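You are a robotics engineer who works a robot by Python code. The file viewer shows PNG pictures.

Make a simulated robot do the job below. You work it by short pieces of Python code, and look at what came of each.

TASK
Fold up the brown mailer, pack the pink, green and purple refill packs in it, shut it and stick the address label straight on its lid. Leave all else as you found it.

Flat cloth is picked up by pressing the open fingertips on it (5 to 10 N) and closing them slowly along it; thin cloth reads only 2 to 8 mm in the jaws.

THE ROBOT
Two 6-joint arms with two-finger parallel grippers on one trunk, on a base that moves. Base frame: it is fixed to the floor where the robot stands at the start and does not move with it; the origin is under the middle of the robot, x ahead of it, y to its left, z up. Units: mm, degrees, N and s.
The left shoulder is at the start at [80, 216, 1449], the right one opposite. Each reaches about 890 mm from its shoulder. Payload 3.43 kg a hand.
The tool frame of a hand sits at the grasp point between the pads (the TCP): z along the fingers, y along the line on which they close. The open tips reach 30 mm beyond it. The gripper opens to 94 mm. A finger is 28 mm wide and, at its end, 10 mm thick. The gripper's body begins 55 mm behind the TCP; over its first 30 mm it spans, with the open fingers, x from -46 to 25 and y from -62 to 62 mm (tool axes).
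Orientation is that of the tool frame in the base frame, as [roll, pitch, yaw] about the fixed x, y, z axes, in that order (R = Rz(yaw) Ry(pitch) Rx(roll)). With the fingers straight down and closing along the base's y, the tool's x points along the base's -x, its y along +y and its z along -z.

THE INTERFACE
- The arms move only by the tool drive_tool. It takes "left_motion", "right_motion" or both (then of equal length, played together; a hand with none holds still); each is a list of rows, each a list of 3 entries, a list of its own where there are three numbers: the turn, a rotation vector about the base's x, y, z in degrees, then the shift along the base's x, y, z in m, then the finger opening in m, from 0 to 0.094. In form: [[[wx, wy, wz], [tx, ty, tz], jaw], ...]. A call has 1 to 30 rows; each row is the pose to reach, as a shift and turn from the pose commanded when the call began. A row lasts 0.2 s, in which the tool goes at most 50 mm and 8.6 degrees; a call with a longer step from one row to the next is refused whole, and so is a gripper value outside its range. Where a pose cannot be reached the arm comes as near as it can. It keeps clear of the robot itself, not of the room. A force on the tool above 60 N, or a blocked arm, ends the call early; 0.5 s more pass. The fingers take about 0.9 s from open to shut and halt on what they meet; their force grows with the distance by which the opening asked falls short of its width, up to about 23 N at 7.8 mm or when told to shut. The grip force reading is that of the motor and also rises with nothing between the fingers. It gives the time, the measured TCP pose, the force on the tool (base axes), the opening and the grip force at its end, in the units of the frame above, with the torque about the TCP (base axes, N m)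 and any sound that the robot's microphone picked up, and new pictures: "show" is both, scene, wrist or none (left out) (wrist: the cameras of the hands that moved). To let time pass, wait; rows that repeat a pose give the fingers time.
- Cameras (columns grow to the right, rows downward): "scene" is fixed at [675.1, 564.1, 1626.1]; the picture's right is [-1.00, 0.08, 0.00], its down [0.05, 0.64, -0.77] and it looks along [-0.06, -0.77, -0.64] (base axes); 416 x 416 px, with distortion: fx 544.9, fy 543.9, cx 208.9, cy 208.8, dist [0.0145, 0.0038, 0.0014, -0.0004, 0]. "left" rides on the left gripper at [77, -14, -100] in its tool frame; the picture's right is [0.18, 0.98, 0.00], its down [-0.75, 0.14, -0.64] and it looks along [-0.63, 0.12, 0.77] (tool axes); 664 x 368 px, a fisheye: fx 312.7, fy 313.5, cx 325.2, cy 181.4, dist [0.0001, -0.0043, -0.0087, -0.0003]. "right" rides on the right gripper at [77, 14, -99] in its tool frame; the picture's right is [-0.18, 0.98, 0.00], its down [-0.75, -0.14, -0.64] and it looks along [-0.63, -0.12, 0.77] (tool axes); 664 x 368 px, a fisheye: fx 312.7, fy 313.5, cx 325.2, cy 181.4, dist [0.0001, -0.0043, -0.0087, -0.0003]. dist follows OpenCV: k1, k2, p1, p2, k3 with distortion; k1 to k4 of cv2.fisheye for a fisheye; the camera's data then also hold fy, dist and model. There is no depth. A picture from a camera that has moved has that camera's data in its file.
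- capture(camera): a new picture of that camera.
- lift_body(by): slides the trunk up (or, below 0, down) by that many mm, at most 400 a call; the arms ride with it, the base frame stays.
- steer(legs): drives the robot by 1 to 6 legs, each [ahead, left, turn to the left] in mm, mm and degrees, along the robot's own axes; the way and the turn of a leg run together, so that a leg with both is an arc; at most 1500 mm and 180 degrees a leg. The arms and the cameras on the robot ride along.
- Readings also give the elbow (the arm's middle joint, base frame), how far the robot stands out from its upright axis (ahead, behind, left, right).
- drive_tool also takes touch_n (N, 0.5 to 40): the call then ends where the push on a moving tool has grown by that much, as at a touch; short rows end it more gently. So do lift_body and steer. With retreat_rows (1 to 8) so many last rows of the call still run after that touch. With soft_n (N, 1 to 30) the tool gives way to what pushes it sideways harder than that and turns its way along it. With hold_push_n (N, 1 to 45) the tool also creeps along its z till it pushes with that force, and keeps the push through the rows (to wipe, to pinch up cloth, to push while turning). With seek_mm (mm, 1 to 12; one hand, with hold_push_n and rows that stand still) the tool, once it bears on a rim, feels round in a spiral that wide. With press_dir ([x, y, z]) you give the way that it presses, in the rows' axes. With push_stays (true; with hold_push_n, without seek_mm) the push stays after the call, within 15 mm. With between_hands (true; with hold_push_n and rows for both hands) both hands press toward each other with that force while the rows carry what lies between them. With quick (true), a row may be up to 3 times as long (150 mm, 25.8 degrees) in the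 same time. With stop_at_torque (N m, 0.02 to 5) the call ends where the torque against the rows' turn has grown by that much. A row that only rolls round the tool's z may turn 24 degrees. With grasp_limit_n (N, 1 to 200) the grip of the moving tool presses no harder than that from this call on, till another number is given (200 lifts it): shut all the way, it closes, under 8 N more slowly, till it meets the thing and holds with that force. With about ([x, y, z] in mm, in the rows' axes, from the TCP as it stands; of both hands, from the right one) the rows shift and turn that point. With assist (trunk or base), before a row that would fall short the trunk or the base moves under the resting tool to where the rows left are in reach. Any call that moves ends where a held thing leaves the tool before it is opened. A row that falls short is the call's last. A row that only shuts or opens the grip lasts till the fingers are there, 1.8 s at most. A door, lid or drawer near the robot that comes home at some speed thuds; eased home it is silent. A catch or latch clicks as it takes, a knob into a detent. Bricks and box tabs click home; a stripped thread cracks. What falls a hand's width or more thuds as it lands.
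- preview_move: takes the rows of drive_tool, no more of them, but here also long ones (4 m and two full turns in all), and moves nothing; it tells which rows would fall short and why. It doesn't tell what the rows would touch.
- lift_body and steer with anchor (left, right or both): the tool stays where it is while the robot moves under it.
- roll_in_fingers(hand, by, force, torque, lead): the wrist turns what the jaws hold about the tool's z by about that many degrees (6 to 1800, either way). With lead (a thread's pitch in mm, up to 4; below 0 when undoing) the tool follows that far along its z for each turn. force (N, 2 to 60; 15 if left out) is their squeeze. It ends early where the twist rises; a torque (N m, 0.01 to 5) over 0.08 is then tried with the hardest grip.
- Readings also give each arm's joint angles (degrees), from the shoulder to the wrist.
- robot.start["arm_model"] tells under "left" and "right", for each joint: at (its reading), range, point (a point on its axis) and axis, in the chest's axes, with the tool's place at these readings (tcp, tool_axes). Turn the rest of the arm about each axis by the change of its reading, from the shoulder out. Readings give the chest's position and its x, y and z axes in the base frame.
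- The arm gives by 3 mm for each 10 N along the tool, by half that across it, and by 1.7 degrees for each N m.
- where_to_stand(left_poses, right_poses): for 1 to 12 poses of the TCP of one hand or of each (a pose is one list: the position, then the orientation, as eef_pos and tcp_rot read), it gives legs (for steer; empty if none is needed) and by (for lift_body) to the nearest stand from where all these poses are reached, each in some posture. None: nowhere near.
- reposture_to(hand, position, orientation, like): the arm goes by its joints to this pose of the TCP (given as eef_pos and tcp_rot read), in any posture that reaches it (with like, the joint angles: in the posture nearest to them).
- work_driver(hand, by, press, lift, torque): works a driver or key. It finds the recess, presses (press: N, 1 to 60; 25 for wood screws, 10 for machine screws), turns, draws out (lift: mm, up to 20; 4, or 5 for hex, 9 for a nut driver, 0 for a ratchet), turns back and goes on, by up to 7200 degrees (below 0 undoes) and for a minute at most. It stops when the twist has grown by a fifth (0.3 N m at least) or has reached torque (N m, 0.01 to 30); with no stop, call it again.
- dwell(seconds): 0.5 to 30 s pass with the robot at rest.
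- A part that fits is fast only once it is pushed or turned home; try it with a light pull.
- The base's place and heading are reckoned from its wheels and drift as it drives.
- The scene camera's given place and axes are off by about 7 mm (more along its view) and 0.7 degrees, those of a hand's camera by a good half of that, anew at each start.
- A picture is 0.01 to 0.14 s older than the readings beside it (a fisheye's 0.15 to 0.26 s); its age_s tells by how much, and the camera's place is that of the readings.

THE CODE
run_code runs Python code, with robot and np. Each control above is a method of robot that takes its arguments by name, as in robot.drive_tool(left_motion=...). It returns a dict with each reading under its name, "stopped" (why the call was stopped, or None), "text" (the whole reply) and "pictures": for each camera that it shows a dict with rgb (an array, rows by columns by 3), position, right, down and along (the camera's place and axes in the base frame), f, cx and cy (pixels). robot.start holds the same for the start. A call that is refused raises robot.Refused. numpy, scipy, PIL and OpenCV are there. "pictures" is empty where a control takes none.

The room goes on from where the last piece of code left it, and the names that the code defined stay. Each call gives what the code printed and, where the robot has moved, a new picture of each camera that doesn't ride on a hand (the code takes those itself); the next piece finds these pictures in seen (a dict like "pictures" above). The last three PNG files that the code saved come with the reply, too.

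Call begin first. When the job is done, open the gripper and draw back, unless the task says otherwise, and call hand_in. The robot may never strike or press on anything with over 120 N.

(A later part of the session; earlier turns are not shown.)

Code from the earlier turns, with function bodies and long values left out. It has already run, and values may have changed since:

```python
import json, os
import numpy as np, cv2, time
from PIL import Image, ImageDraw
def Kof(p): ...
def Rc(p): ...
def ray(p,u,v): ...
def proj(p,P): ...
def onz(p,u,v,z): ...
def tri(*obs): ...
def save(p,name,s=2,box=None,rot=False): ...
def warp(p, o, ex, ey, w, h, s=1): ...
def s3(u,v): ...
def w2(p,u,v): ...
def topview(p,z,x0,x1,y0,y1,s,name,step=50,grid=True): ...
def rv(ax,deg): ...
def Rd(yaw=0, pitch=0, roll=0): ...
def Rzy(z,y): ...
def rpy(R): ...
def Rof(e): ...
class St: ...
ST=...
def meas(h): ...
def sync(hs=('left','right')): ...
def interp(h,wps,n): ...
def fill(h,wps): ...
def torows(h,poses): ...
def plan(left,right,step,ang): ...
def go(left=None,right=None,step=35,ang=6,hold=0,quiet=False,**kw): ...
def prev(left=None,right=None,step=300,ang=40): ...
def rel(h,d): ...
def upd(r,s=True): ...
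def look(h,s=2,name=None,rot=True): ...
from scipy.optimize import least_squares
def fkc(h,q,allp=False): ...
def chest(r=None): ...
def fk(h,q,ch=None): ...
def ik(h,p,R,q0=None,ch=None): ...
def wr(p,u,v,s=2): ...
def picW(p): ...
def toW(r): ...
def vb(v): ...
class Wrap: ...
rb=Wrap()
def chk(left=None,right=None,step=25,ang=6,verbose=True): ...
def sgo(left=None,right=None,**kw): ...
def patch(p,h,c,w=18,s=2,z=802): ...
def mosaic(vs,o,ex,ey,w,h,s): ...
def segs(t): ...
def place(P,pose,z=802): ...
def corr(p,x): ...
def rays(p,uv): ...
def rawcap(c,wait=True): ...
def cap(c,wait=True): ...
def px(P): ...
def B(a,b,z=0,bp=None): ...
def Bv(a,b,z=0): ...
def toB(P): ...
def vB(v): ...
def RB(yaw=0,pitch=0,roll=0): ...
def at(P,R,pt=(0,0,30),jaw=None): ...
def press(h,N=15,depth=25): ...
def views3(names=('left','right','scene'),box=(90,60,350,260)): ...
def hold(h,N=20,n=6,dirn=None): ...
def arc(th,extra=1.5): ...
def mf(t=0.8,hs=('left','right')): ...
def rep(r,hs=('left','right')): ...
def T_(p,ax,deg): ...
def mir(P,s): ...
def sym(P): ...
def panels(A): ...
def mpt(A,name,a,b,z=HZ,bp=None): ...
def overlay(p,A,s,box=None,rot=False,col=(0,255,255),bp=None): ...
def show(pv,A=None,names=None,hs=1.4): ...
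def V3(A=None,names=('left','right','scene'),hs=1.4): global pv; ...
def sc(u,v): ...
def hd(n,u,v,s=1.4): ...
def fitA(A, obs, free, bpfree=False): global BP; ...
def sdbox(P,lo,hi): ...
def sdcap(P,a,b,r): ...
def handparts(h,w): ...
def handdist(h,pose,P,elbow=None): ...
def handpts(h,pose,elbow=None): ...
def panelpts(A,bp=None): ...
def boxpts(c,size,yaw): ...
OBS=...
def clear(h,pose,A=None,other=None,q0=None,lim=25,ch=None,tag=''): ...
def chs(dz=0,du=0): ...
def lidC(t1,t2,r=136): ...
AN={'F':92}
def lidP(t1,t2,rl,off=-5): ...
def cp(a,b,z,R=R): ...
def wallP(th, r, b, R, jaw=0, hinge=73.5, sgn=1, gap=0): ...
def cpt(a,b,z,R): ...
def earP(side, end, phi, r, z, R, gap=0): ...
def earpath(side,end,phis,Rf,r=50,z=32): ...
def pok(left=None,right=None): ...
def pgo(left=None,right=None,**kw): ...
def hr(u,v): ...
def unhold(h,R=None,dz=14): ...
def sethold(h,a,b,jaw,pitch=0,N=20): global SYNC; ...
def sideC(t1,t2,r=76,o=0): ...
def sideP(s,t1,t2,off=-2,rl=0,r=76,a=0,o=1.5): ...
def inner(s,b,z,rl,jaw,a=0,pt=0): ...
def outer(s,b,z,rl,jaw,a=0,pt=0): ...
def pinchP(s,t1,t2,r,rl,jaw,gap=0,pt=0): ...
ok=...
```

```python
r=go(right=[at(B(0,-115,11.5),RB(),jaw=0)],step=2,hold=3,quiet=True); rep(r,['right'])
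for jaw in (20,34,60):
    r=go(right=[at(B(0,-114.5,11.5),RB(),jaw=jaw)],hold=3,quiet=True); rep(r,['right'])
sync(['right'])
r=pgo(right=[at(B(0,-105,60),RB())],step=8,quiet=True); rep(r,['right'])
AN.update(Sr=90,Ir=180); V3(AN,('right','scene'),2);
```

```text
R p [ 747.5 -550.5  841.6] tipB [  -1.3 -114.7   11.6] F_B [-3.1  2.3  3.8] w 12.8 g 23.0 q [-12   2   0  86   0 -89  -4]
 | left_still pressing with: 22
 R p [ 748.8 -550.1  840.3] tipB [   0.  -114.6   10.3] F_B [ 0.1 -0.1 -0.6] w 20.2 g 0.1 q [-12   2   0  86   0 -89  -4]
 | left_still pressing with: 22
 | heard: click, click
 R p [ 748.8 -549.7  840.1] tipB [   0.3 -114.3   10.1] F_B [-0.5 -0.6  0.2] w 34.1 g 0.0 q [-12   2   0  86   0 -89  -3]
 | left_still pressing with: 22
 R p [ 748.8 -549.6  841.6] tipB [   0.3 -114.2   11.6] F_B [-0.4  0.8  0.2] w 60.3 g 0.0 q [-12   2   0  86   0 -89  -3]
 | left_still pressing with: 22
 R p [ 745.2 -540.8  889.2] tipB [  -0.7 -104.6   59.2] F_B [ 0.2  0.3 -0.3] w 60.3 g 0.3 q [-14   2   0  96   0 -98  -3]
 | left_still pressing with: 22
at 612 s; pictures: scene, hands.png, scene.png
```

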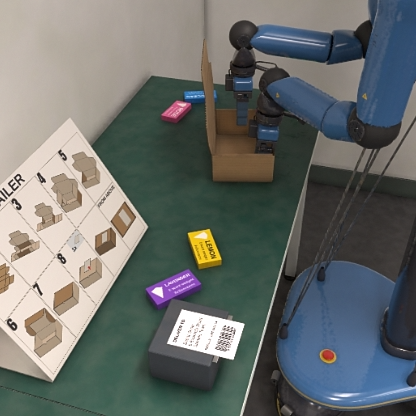

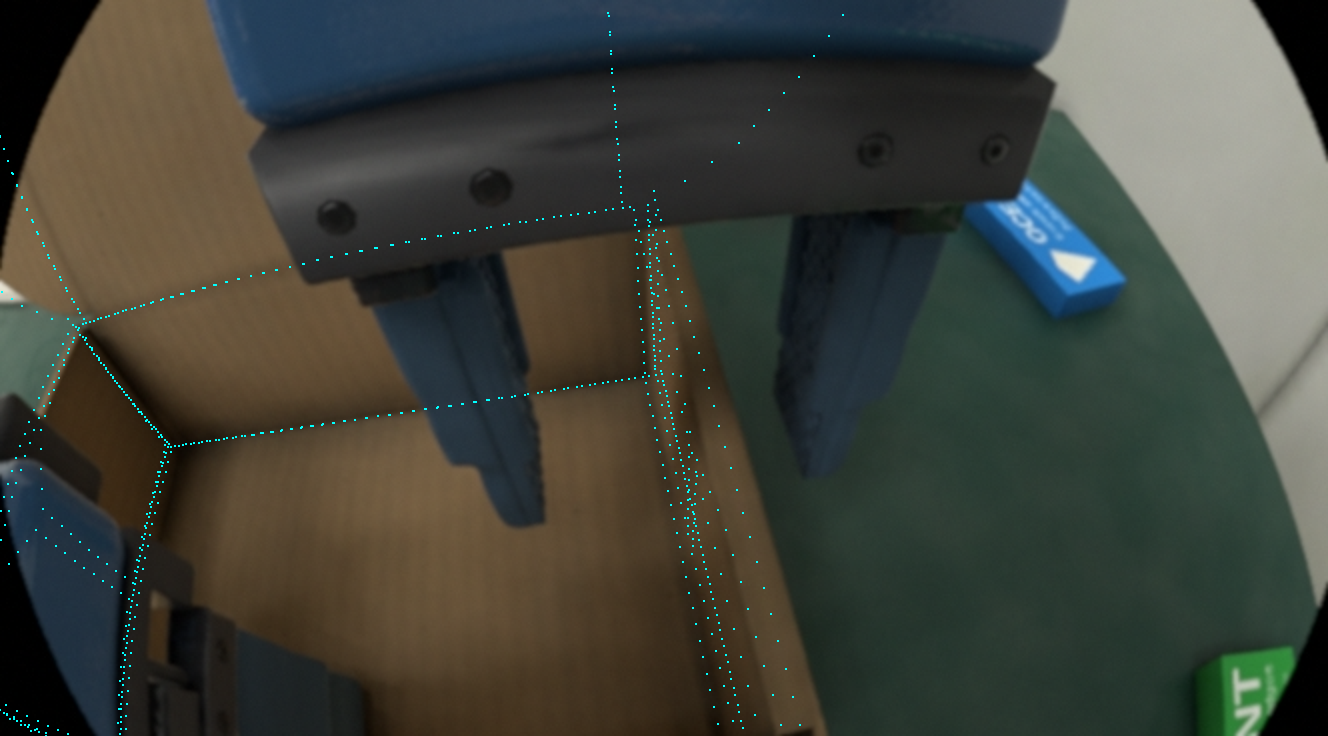

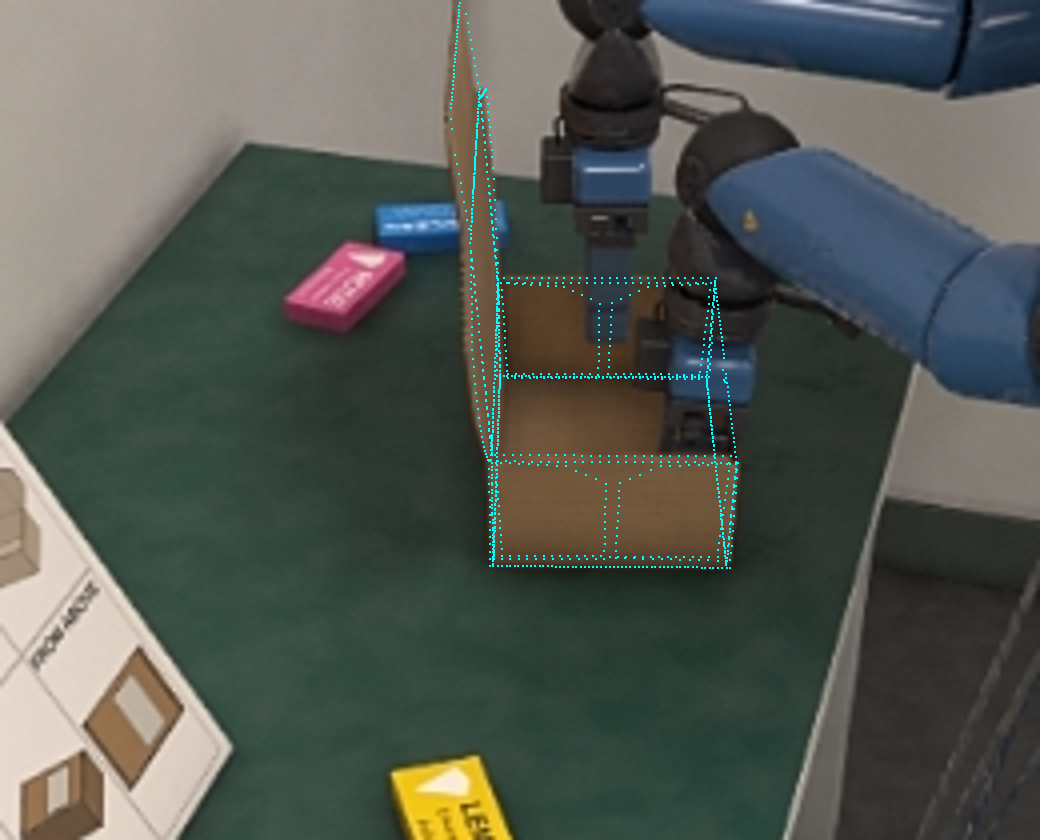

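```python
SYNC=True
pgo(right=[at(B(0,-112,100),RB()),at(B(-30,-220,110),RB(0,5),jaw=94)],step=15,quiet=True)
unhold('left',RB())
pgo(left=[at(B(-25,45,30),RB()),at(B(-20,45,105),RB()),at(B(-20,200,110),RB(),jaw=94)],step=15,quiet=True)
G={}
pgo(right=[at([620,-700,890],Rd(-15,0))],left=[at([700,-50,900],Rd(45,0))],step=25,quiet=True)
G['g1']=cap('right'); G['u1']=cap('left')
pgo(right=[at([700,-700,890],Rd(-70,0))],left=[at([720,20,890],Rd(70,0))],step=25,quiet=True)
G['g2']=cap('right'); G['u2']=cap('left')
w=at([880,-690,885],Rd(35,18)); clear('right',w,AN)
pgo(right=[at([760,-720,895],Rd(0,10)),w],step=25,quiet=True)
G['p1']=cap('right')
ims=[np.array(Image.fromarray(G[k]['rgb']).rotate(180)) for k in ('g1','g2','p1','u1','u2')]; ims.append(ims[0]*0)
Image.fromarray(np.vstack([np.hstack(ims[:3]),np.hstack(ims[3:])])).save('hands.png')
```

```text
r q [ 14  14  83  13 -85 -48]  zmin 81
at 634 s; pictures: scene, hands.png
```

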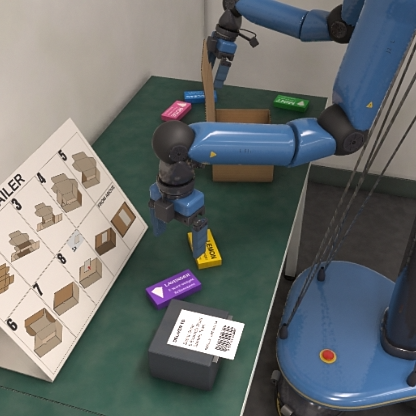

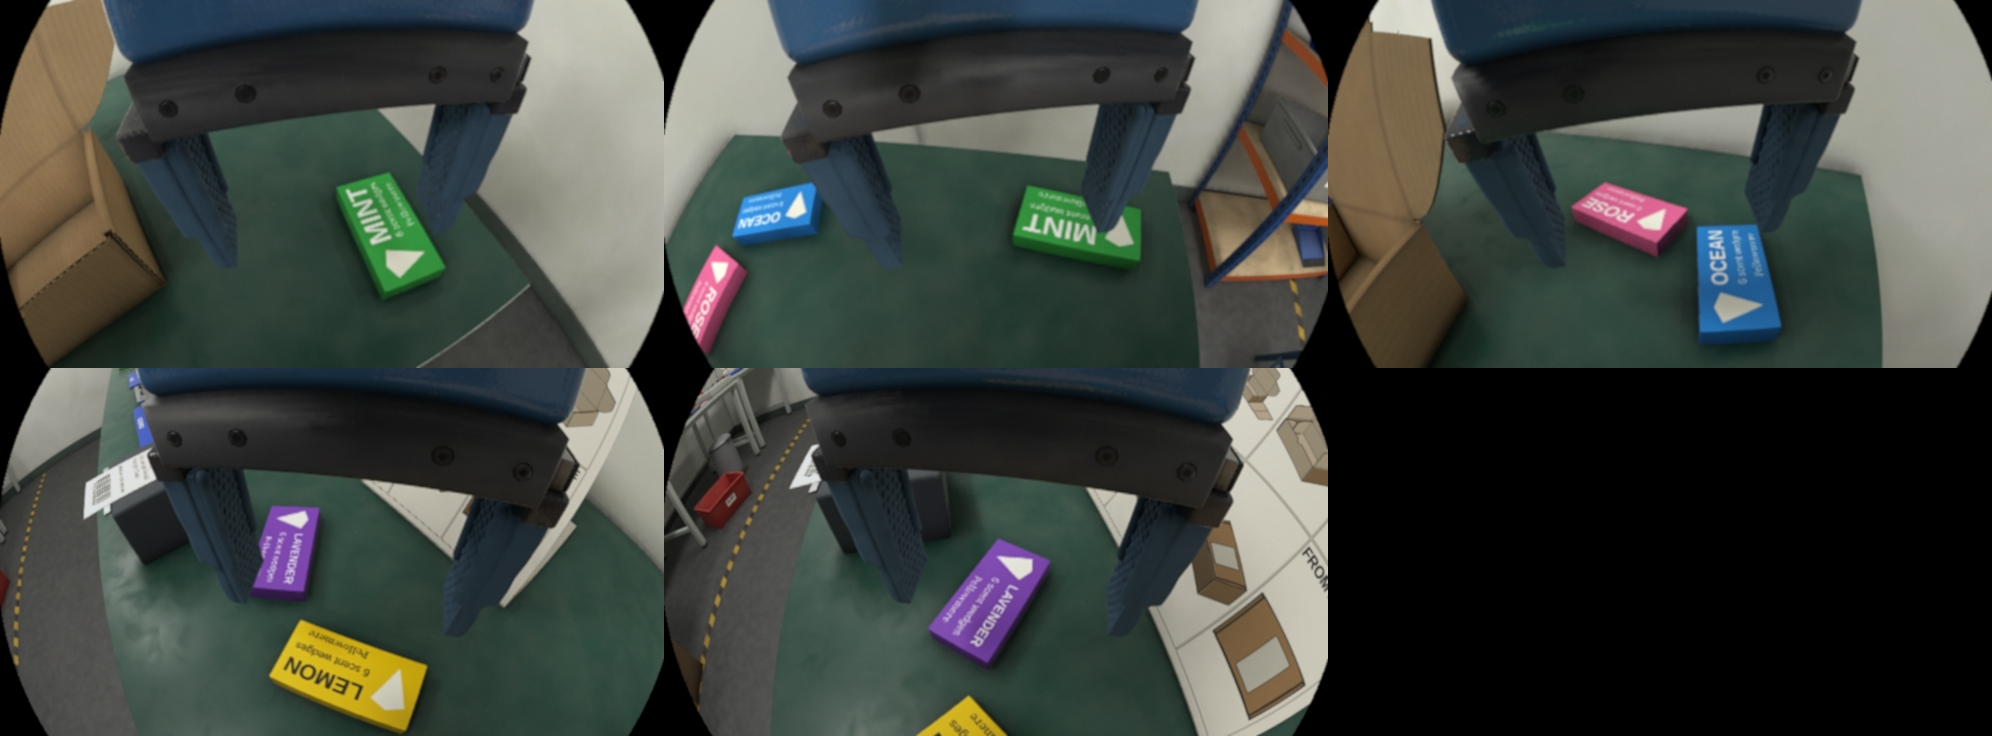

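```python
def gm(k,u,v):
    i=('g1','g2','p1','u1','u2').index(k); return (G[k],663-(u-664*(i%3)),367-(v-368*(i//3)))
# (pack, sx, sy, top, obs)
O=[('green',1,1,1,gm('g1',337,186)),('green',1,-1,1,gm('g1',389,172)),('green',-1,1,1,gm('g1',384,293)),('green',-1,-1,1,gm('g1',444,268)),
('green',1,-1,1,gm('g2',1028,186)),('green',1,1,1,gm('g2',1013,238)),('green',-1,1,1,gm('g2',1141,259)),('green',1,1,0,gm('g2',1014,249)),('green',-1,1,0,gm('g2',1139,269)),
('purple',1,1,1,gm('u2',999,539)),('purple',1,-1,1,gm('u2',1050,557)),('purple',-1,1,1,gm('u2',929,627)),('purple',-1,-1,1,gm('u2',991,663)),
('purple',1,1,1,gm('u1',270,506)),('purple',1,-1,1,gm('u1',320,508)),('purple',-1,-1,1,gm('u1',304,593)),('purple',-1,-1,0,gm('u1',305,601)),
('pink',1,-1,1,gm('p1',1605,182)),('pink',1,1,1,gm('p1',1572,207)),('pink',-1,1,1,gm('p1',1658,243)),('pink',-1,-1,1,gm('p1',1689,210)),('pink',-1,1,0,gm('p1',1658,255))]
nm=['green','purple','pink']
def f(x):
    out=[]
    for n,sx,sy,top,o in O:
        c=x[3+3*nm.index(n):][:3]; P=np.r_[c[:2],800]+rv([0,0,1],c[2])@np.array([sx*x[0]/2,sy*x[1]/2,top*x[2]]); out+=list(proj(o[0],P)-o[1:])
    return out
s=least_squares(f,[104,54,25,648,-760,-5,745,75,45,972,-605,83]); print(s.x,np.round(s.fun,1))
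PK={n:s.x[3+3*i:][:3] for i,n in enumerate(nm)}; PS=s.x[:3]
```

```text
[  99.72   49.77   16.04  643.78 -758.03   -5.3   719.66   70.14   51.08  967.39 -610.32   82.09] [ 1.8 -2.8  1.1 -1.3 -2.1 -1.4 -2.2 -0.6  0.9 -0.7 -0.8  1.7 -0.1 -1.9  0.9  2.4  5.1 -0.9  0.8  0.8 -1.2 -3.   0.2 -2.   1.4  0.2 -0.7  1.1  1.4
  1.5  0.2  2.8 -0.6  0.3 -0.4 -0.   0.5  0.6  0.6  0.6  0.3  1.1 -0.9 -1.8]
at 634 s; pictures: none, as the robot has not moved
```

```python
for n in nm: OBS[n]=boxpts([PK[n][0],PK[n][1],809],(100,50,18),PK[n][2])
print(ST.r['chest position'])
c=PK['pink']; Rg=Rd(c[2]); gp=np.array([c[0],c[1],803])-rv([0,0,1],c[2])@[8,0,0]
for dz in (-60,-90,-120):
    for z in (0,40,70): clear('right',at(gp+[0,0,z],Rg,jaw=72),AN,ch=chs(dz),tag=f'{dz} {z}',lim=40,q0=[0,35,0,40,0,-80,-80])
    clear('right',at([860,-720,870],Rd(50),jaw=50),AN,ch=chs(dz),tag=f'{dz} mid',lim=40)
```

```text
[ 310.83 -412.94 1450.3 ]
-60 0 r q [ -1  44  31   0 -75 -81]  zmin 3 f+/pink:11 f-/pink:11
-60 40 r q [ -1  40  46   0 -86 -81]  zmin 43 f+/pink:27 f-/pink:27
-60 70 r q [ -1  39  53   0 -92 -81]  zmin 73 
-60 mid r q [  11   20   84    0 -104  -61]  zmin 70 
-90 0 r q [ -1  41  43   0 -84 -81]  zmin 3 f+/pink:11 f-/pink:11 arm/Dr:34
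-90 40 r q [ -1  39  53   0 -92 -81]  zmin 43 f+/pink:27 f-/pink:27
-90 70 r q [ -1  39  59   0 -98 -81]  zmin 73 
-90 mid r q [  11   21   88    0 -109  -61]  zmin 70 
-120 0 r q [ -1  39  51   0 -90 -81]  zmin 3 f+/pink:11 f-/pink:11 arm/Dr:23
-120 40 r q [ -1  39  59   0 -98 -81]  zmin 43 f+/pink:27 f-/pink:27
-120 70 r q [  -1   39   64    0 -103  -81]  zmin 73 
-120 mid r q [  11   22   92    0 -114  -61]  zmin 70
at 634 s; pictures: none, as the robot has not moved
```

```python
pgo(left=[at([700,-60,885],Rd(20,10))],step=25,quiet=True)
r=rb.lift_body(by=-70,anchor='both'); upd(r)
W=[at([900,-680,880],Rd(70,5),jaw=76),at(gp+[0,0,45],Rg)]
for w in W: clear('right',w,AN,lim=30)
pgo(right=W,step=15,quiet=True)
def packov(p,c,s=2,h=17,name='hands.png'):
    im=overlay(p,None,s); d=ImageDraw.Draw(im)
    Q=[np.r_[c[:2],800+h]+rv([0,0,1],c[2])@np.array([x*50,y*25,0]) for x,y in [(1,1),(1,-1),(-1,-1),(-1,1),(1,1)]]
    for a,b in zip(Q[:-1],Q[1:]):
        for x,y in (proj(p,np.linspace(a,b,15))+.5)*s: d.ellipse([x-1,y-1,x+1,y+1],fill=(0,255,255))
    im.rotate(180).save(name)
p=cap('right'); packov(p,PK['pink'])
```

```text
L p [695.1 -63.5 914.9] tipB [ 89.9 367.9  85.4] F_B [-1.   1.1  0.5] w 91.5 g 0.1 q [  24   -7    0  122    1 -105   -4]
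 R p [ 872.9 -696.8  912.2] tipB [  87.2 -287.1   83.7] F_B [-0.2 -0.6  0.4] w 94.1 g 0.0 q [ 14  15   0  94  14 -96 -46]
 r q [   8   26   79    5 -103  -77]  zmin 79 
 r q [ -1  39  50   0 -89 -81]  zmin 48
at 642 s; pictures: scene, hands.png
```

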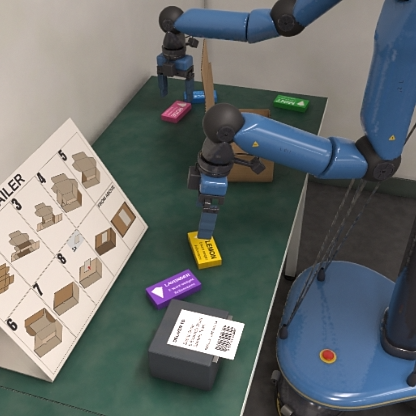

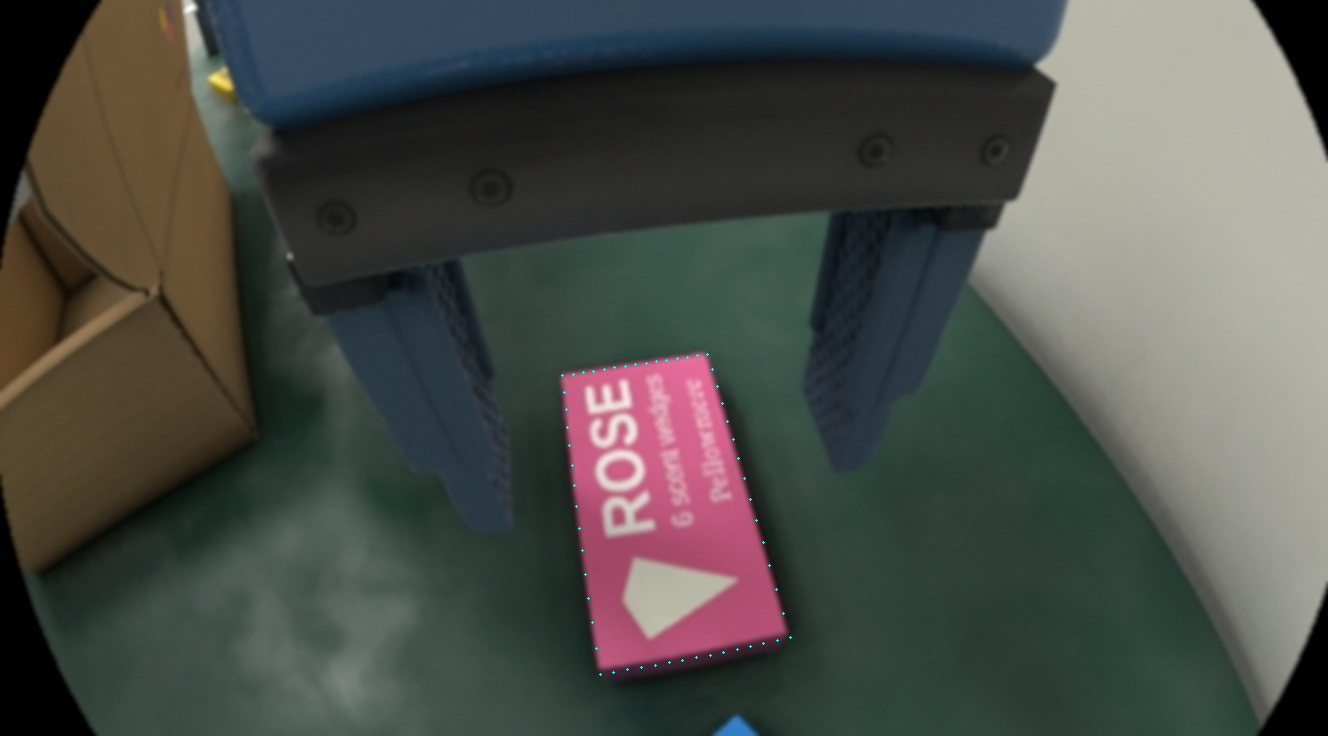

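```python
pgo(right=[at(gp+[0,0,15],Rg)],step=12,quiet=True)
pgo(right=[at(gp,Rg)],step=4,touch_n=5,quiet=True)
r=go(right=[(None,None,0)],hold=2,grasp_limit_n=12)
pgo(right=[(rel('right',[0,0,50]),)],step=10,quiet=True); mf(hs=['right']); print(ST.r['right_width'])
look('right',1.4,'hands.png');
```

```text
R p [ 966.7 -617.7  831.5] tipB [ 190.6 -240.6    1.5] F_B [ 0.7  0.3 -0.1] w 48.7 g 10.4 q [ -1  42   0  36   0 -78 -81]
  R tipB [ 190.7 -240.4   52.9] F_B [-0.09  0.16 -0.06] w 48.7
48.7
at 649 s; pictures: scene, hands.png
```

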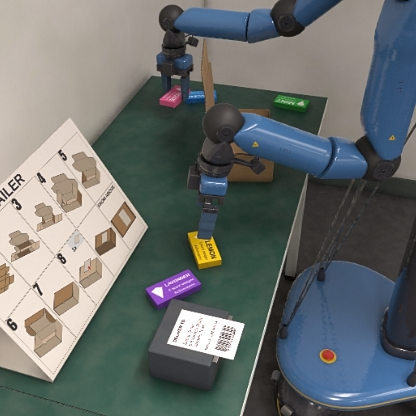

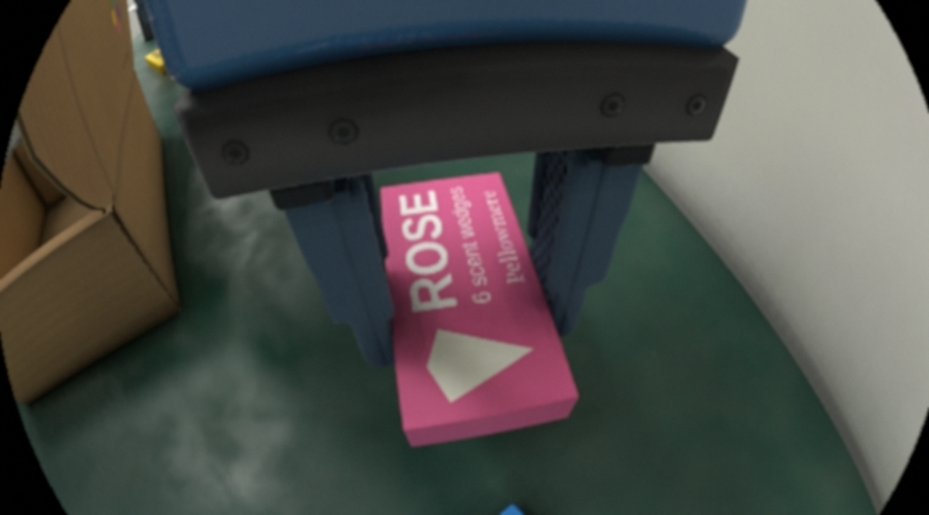

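```python
del OBS['pink']
W=[at([920,-700,865],Rd(60)),at([830,-730,865],Rd(30)),at(B(-15,-240,60),RB())]
for w in W: clear('right',w[:2]+(50,),AN,lim=40)
pgo(right=W,step=25,quiet=True)
r=rb.lift_body(by=70); upd(r)
def putin(h,b,z,a=16,s=-1):
    W=[at(B(a-8-20,s*170,112),RB()),at(B(a-8-12,b,108),RB()),at(B(a-8-8,b,85),RB()),at(B(a-8,b,50),RB()),at(B(a-8,b,z+8),RB())]
    for w in W: clear(h,w[:2]+(50,),AN,lim=14)
    pgo(**{h:W[:2]},step=25,quiet=True); pgo(**{h:W[2:]},step=12,quiet=True)
    r=go(**{h:[at(B(a-8,b,z-5),RB())]},step=2,touch_n=2.5)
pgo(left=[at([700,-60,930],Rd(20,10))],quiet=True)
putin('right',33,5)
V3(AN,('right','scene'));
```

```text
r q [  8  30  69   0 -99 -68]  zmin 65 f+/blue:39 f-/blue:39
 r q [  13   16   91    0 -107  -43]  zmin 65 
 r q [   7    5  104    0 -110  -23]  zmin 60 
 L p [693.9 -64.6 984.2] tipB [ 88.4 367.2 154.6] F_B [ 0.4 -0.1  0.4] w 91.5 g 0.0 q [  24   -7    0  122    1 -105   -4]
 R p [ 769.1 -675.4  960.8] tipB [ -15.1 -240.6  130.8] F_B [-0.   0.3  0.3] w 48.7 g 10.6 q [   7    5    0  105    0 -110  -23]
 r q [  -3    2  106    0 -107  -13]  zmin 112 
 r q [ -35    5  101    0 -106   19]  zmin 108 
 r q [ -35    5   97    0 -102   19]  zmin 85 
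 r q [-34   6  90   0 -96  18]  zmin 50 
 r q [-34   6  82   0 -89  18]  zmin 13 
 R p [ 716.  -407.6  834.4] tipB [ 8.5 31.3  4.4] F_B [-0.4 -0.2  1.4] w 48.7 g 10.6 q [-34   7   0  80   0 -87  18]
 STOPPED: stopped in row 7 (right hand): the force on the tool changed by as much as was asked; the commanded pose now l
at 662 s; pictures: scene, hands.png, scene.png
```

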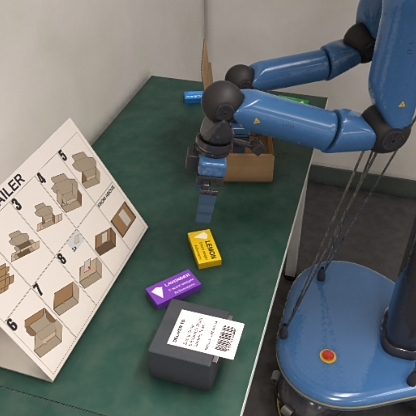

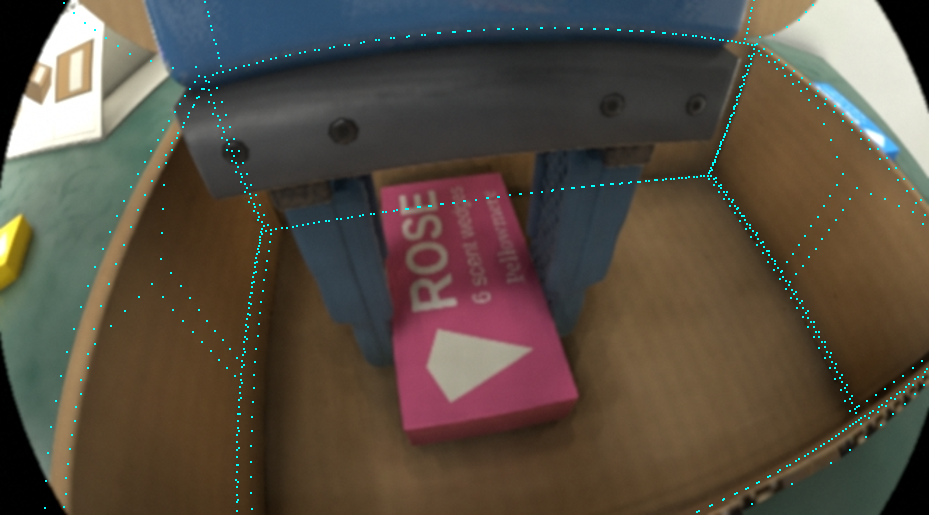

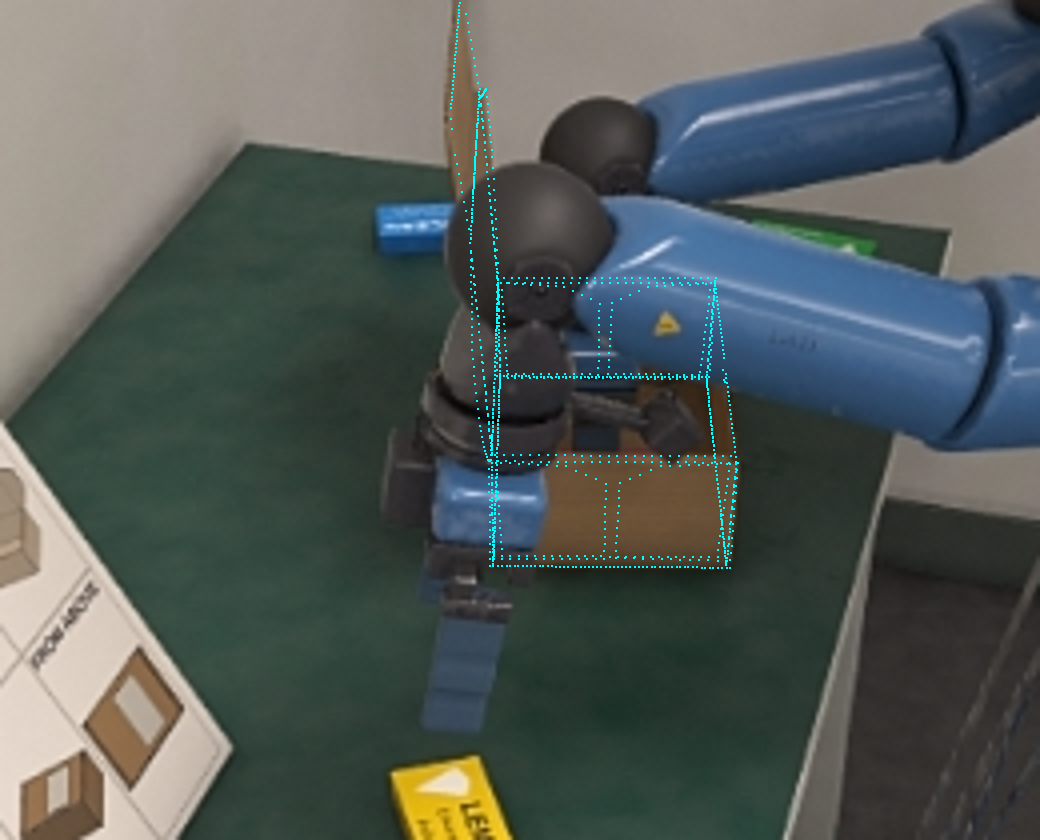

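```python
def letgo(h,jaw=60,s=-1):
    go(**{h:[(None,None,jaw)]},hold=3,quiet=True); sync([h])
    c=toB(meas(h)[0]); pgo(**{h:[at(B(c[0],c[1],45),RB()),at(B(c[0]-15,c[1],105),RB())]},step=15,quiet=True)
letgo('right',62)
V3(AN,('right',)); os.rename('hands.png','hands0.png')
c=PK['green']; Rg=Rd(c[2]); gp=np.array([c[0],c[1],803])-rv([0,0,1],c[2])@[8,0,0]
W=[at(B(-25,-190,108),RB(),jaw=76),at(gp+[0,0,70],Rg),at(gp+[0,0,45],Rg)]
for w in W: clear('right',w,AN,lim=25)
pgo(right=W,step=25,quiet=True)
p=cap('right'); packov(p,PK['green'],1.4)
```

```text
r q [   0    1  106    0 -107  -16]  zmin 108 
 r q [  28  -12  113    0 -101  -22]  zmin 73 
 r q [ 28 -12 109   0 -96 -22]  zmin 48
at 670 s; pictures: scene, hands0.png, hands.png
```

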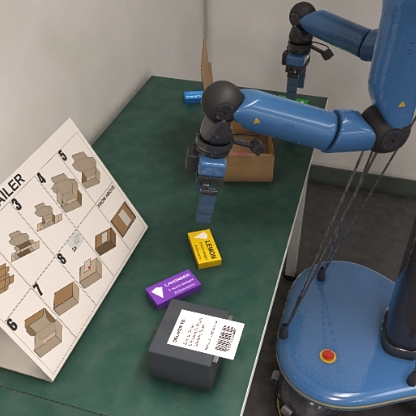

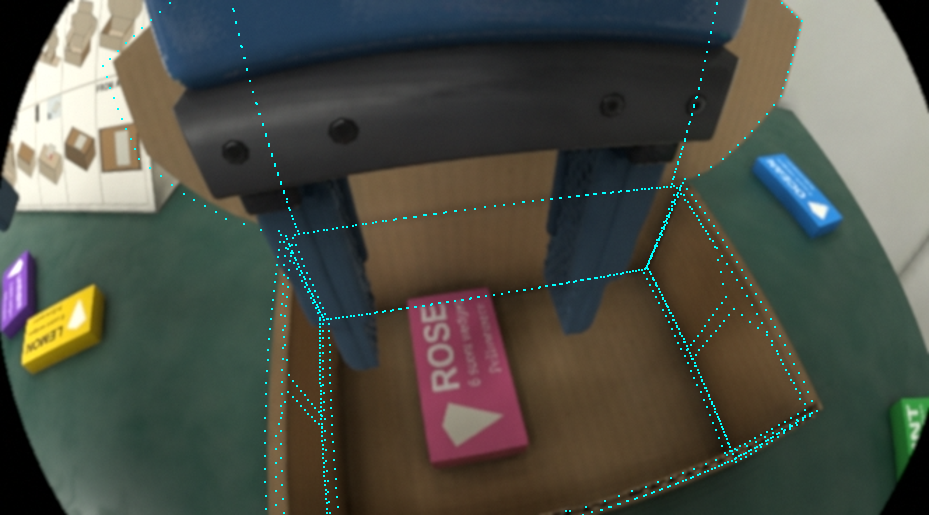

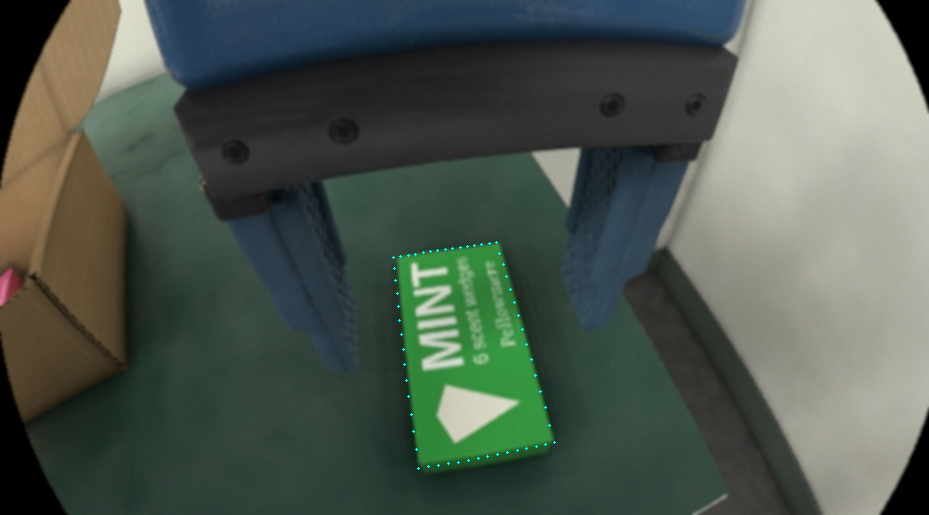

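```python
pgo(right=[at(gp+[0,0,15],Rg)],step=12,quiet=True)
pgo(right=[at(gp,Rg)],step=4,touch_n=5,quiet=True)
r=go(right=[(None,None,0)],hold=2,grasp_limit_n=12); z0=r['right_eef_pos'][2]-830
assert 45<r['right_width']<53
del OBS['green']
pgo(right=[(rel('right',[0,0,40]),),at([690,-700,910],Rd(10))],step=15,quiet=True)
putin('right',-35,z0+3)
V3(AN,('right',));
```

```text
R p [ 635.4 -757.8  833.9] tipB [-166.6 -282.5    3.9] F_B [0.5 0.2 0.4] w 49.0 g 10.6 q [ 28 -12   0 100   0 -88 -23]
 r q [  -3    2  106    0 -107  -13]  zmin 112 
 r q [ -25    2  104    0 -107    9]  zmin 108 
 r q [ -25    2  100    0 -102    9]  zmin 85 
 r q [-24   3  93   0 -96   8]  zmin 50 
 r q [-24   4  86   0 -90   8]  zmin 15 
 R p [ 733.5 -471.1  836.7] tipB [  7.5 -34.6   6.7] F_B [ 0.1 -0.6  1.6] w 49.0 g 10.8 q [-25   4   0  84   0 -88   9]
 STOPPED: stopped in row 6 (right hand): the force on the tool changed by as much as was asked; the commanded pose now l
at 684 s; pictures: scene, hands.png
```

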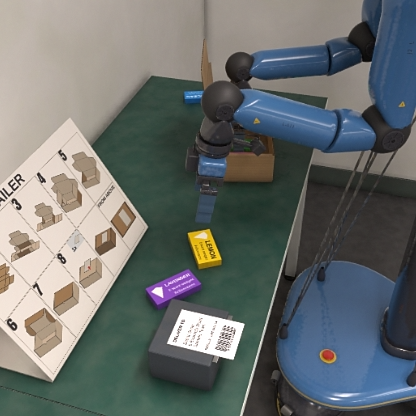

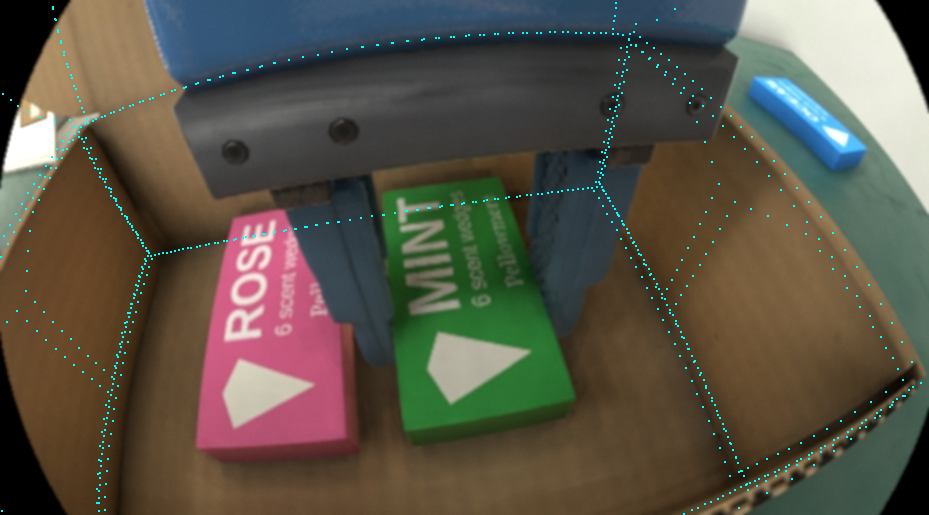

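```python
letgo('right',57)
pgo(right=[at(B(-25,-240,108),RB(),jaw=94)],step=25,quiet=True)
c=PK['purple']; Rg=Rd(c[2]); gp=np.array([c[0],c[1],803])-rv([0,0,1],c[2])@[8,0,0]
W=[at(gp+[0,-20,90],Rg,jaw=76),at(gp+[0,0,45],Rg)]
for w in W+[at(gp,Rg)]: clear('left',w[:2]+(76,),AN,lim=40)
pgo(left=W,step=25,quiet=True)
p=cap('left'); packov(p,PK['purple'],1.4)
```

```text
l q [  36    8   95    0 -103   15]  zmin 93 
 l q [ 39  10  84   0 -94  12]  zmin 48 f+/purple:33 f-/purple:33 f+/printer:36
 l q [ 39  11  75   0 -86  12]  zmin 3 f+/purple:13 f-/purple:13 f+/printer:36 body/printer:26
at 692 s; pictures: scene, hands.png
```

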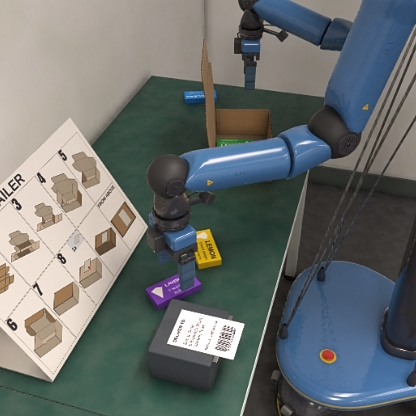

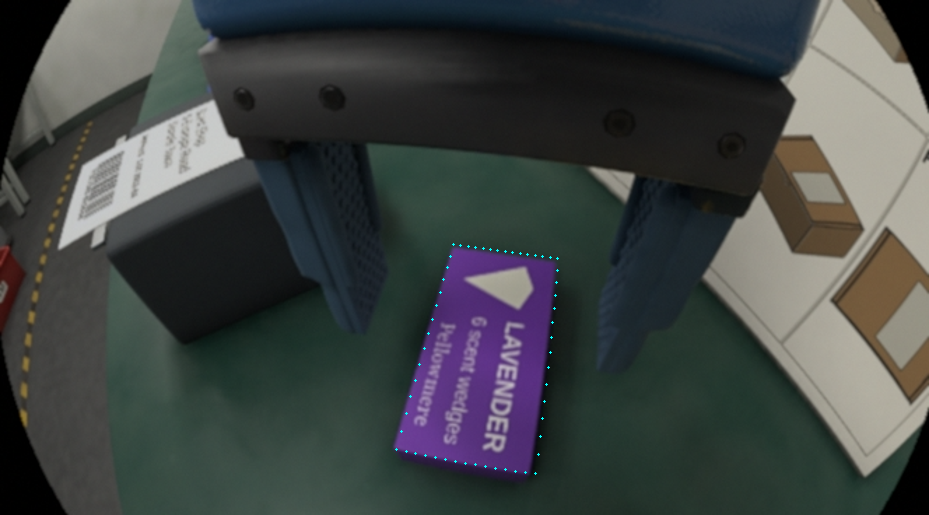

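```python
pgo(left=[at(gp+[0,0,15],Rg)],step=12,quiet=True)
pgo(left=[at(gp,Rg)],step=4,touch_n=5,quiet=True)
r=go(left=[(None,None,0)],hold=2,grasp_limit_n=12); z0=r['left_eef_pos'][2]-830
assert 45<r['left_width']<53
del OBS['purple']
pgo(left=[(rel('left',[0,0,50]),),at([690,-40,910],Rd(30))],step=15,quiet=True)
a=16;b=-1.5
W=[at(B(a-28,170,112),RB()),at(B(a-20,b,108),RB()),at(B(a-16,b,85),RB()),at(B(a-8,b,55),RB()),at(B(a-8,b,36),RB())]
for w in W: clear('left',w[:2]+(50,),AN,ST.cmd['right'],lim=14)
pgo(left=W[:2],step=25,quiet=True); pgo(left=W[2:],step=12,quiet=True)
r=go(left=[at(B(a-8,b,16),RB())],step=2,touch_n=2.5)
V3(AN,('left',));
```

```text
L p [715.9  65.7 835.1] tipB [140.7 485.9   5.1] F_B [-0.4 -0.   0.5] w 48.5 g 10.4 q [ 39  11   0  75   0 -86  12]
 l q [ -17  -11  119    0 -108   33]  zmin 112 
 l q [ -37    9   97    0 -105   53]  zmin 108 
 l q [ -37    8   93    0 -101   53]  zmin 85 
 l q [-36   9  86   0 -96  52]  zmin 55 
 l q [-36   9  83   0 -92  52]  zmin 36 
 L p [ 726.7 -437.9  854.6] tipB [10.3 -0.7 24.6] F_B [ 0.1  0.3 -0.2] w 48.5 g 10.5 q [-36   9   0  81   0 -90  52]
 STOPPED: stopped in row 8 (left hand): the force on the tool changed by as much as was asked; the commanded pose now li
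at 708 s; pictures: scene, hands.png
```

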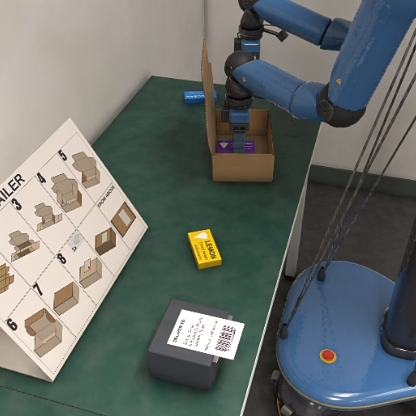

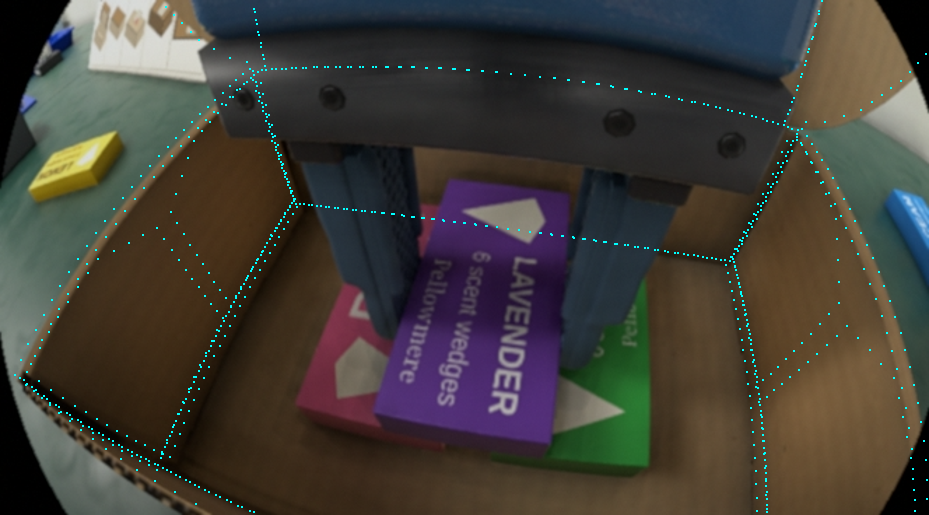

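```python
letgo('left',62)
V3(AN,('left','scene'))
def dustP(s,phi,r,z,R,gap=0,a0=74):
    t=np.radians(phi); d=Bv(-np.sin(t),s*np.cos(t)); n=Bv(-np.cos(t),-s*np.sin(t))
    C=B(a0,s*105,z)+d*r-n*(1.5+gap)
    cs=np.array([(x,y,30) for x in (-13,13) for y in (-9,9)]); tip=R@np.array([0,0,30]); off=max(cs@R.T@n)-tip@n
    return (C-n*off-tip,R,0)
HP=at(B(26,-1,20),RB(),jaw=62)
A1=dict(AN,L=0,T=-2)
clear('right',HP,A1); clear('left',HP,A1)
DL=[(dustP(1,p,48,145,RB(-5+p*0.1,0,-58),20 if p==0 else 0),p) for p in [0,15,30,45,60,75,90,105,118,126]]
for w,p in DL: clear('left',w,dict(A1,Dl=p),HP,lim=20,tag=str(p))
DR=[(dustP(-1,p,48,145,RB(-14,0,55),20 if p==0 else 0),p) for p in [0,15,30,45,60,75,90,105,118,126]]
for w,p in DR: clear('right',w,dict(A1,Dl=90,Dr=p),HP,lim=20,tag=str(p))
```

```text
r q [-29   8  82   0 -90  13]  zmin 20 body/L:1 wrist/L:11 arm/L:12 wrist/T:6 arm/T:4
 l q [-34  11  77   0 -89  50]  zmin 20 body/L:1 wrist/L:11 arm/L:12 wrist/T:6 arm/T:4
0 l q [  20    3   91   58 -100   -2]  zmin 137 
15 l q [ 21  -3  97  58 -99  -1]  zmin 137 f+/Dl:1 f-/Dl:-1
30 l q [ 21  -6 100  58 -98   0]  zmin 137 f+/Dl:2 f-/Dl:-0
45 l q [ 21  -9 103  58 -96   1]  zmin 137 f+/Dl:3 f-/Dl:-1
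60 l q [ 19 -12 105  58 -94   2]  zmin 137 f+/Dl:4 f-/Dl:0
75 l q [ 16 -14 107  58 -90   4]  zmin 137 f+/Dl:5 f-/Dl:-0
90 l q [ 13 -15 109  58 -86   6]  zmin 137 f+/Dl:5 f-/Dl:-0
105 l q [ 10 -16 109  57 -82   9]  zmin 137 f+/Dl:5 f-/Dl:0
118 l q [  8 -16 109  57 -79  10]  zmin 137 f+/Dl:5 f-/Dl:1
126 l q [  7 -16 109  56 -77  12]  zmin 137 f+/Dl:5 f-/Dl:0
0 r q [  14   24   63   53 -102  -12]  zmin 137 
15 r q [  16   19   71   54 -105  -11]  zmin 137 f+/Dr:-2 f-/Dr:-2
30 r q [  17   17   74   54 -106  -11]  zmin 137 f+/Dr:-1 f-/Dr:0
45 r q [  18   15   77   54 -107  -10]  zmin 137 f+/Dr:-1 f-/Dr:2
60 r q [  17   12   81   54 -108   -9]  zmin 137 f+/Dr:-0 f-/Dr:3
75 r q [  17   10   84   54 -107   -8]  zmin 137 f+/Dr:-1 f-/Dr:5
90 r q [  15    8   86   55 -107   -7]  zmin 137 f+/Dr:0 f-/Dr:5
105 r q [  13    7   88   55 -105   -5]  zmin 137 f+/Dr:-0 f-/Dr:6
118 r q [  12    6   89   55 -104   -5]  zmin 137 f+/Dr:0 f-/Dr:6
126 r q [  12    6   89   55 -104   -4]  zmin 137 f+/Dr:-0 f-/Dr:6
at 712 s; pictures: scene, hands.png, scene.png
```

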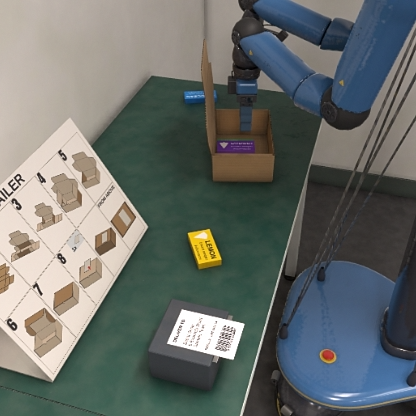

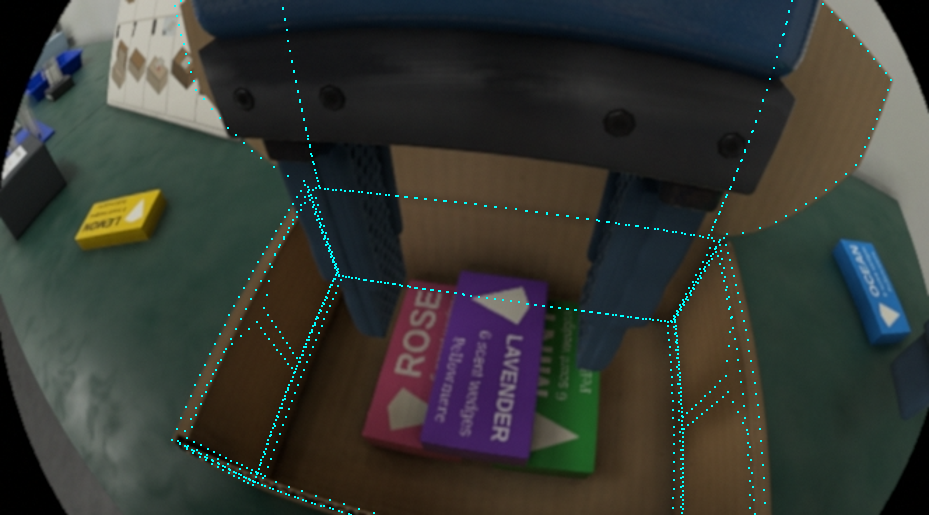

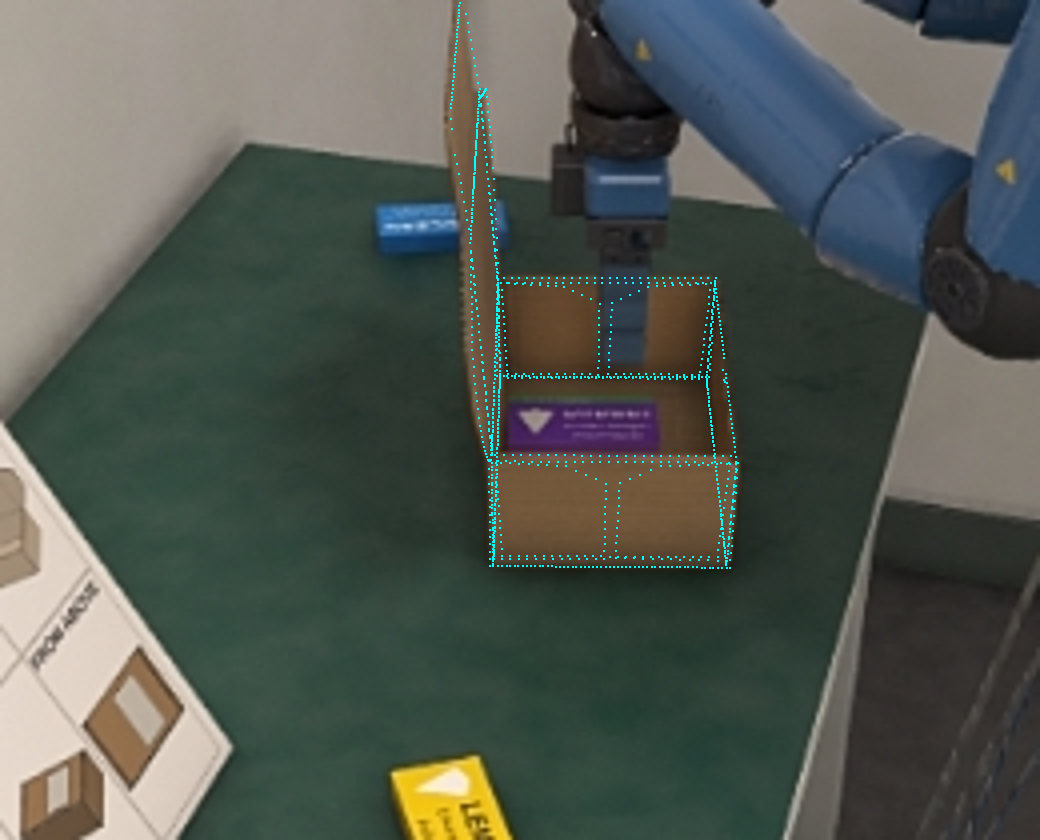

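```python
SYNC=True; sync()
pgo(left=[at(B(10,-1,60),RB(),jaw=64),at(B(24,-1,45),RB()),at(B(24,-1,26),RB())],step=10,quiet=True)
go(left=[at(B(24,-1,14),RB())],step=2,touch_n=2.5,quiet=True,grasp_limit_n=200); hold('left',12,6)
W0=[at(B(0,-245,120),RB(-8,5,25),jaw=0),at(B(60,-235,140),RB(-14,3,45)),at(B(112,-215,140),RB(-14,0,55))]
for w in W0: clear('right',w,AN,ST.cmd['left'],lim=25)
assert pok(right=W0+[w for w,p in DR])
pgo(right=W0+[DR[0][0]],step=20,quiet=True,grasp_limit_n=200)
SYNC=False
pgo(right=[w for w,p in DR[1:4]],step=5,quiet=True,touch_n=7); mf()
V3(dict(AN,Dr=45,L=0),('right','scene'));
```

```text
L p [ 739.6 -434.2  850.5] tipB [23.8 -0.8 20.5] F_B [0.7 0.2 0.2] w 63.5 g 0.1 q [-34  11   0  78   0 -89  50]
 STOPPED: stopped in row 6 (left hand): the force on the tool changed by as much as was asked; the commanded pose now li
 L p [ 739.7 -434.3  850.4] tipB [23.8 -0.8 20.4] F_B [-1.6  2.3 11.6] w 63.5 g 0.5 q [-34  11   0  77   0 -88  50]
 | left_still pressing with: 12
 r q [  21   10   92   26 -109  -23]  zmin 115 
 r q [  23   21   72   44 -108  -18]  zmin 99 
 r q [  20   32   48   51 -102  -21]  zmin 93 
  L tipB [23.9 -1.  20.4] F_B [-2.07  2.24 12.7 ] w 63.5
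  R tipB [  52.9 -148.7  146. ] F_B [ 3.86 -0.07 -0.26] w 0.0
at 726 s; pictures: scene, hands.png, scene.png
```

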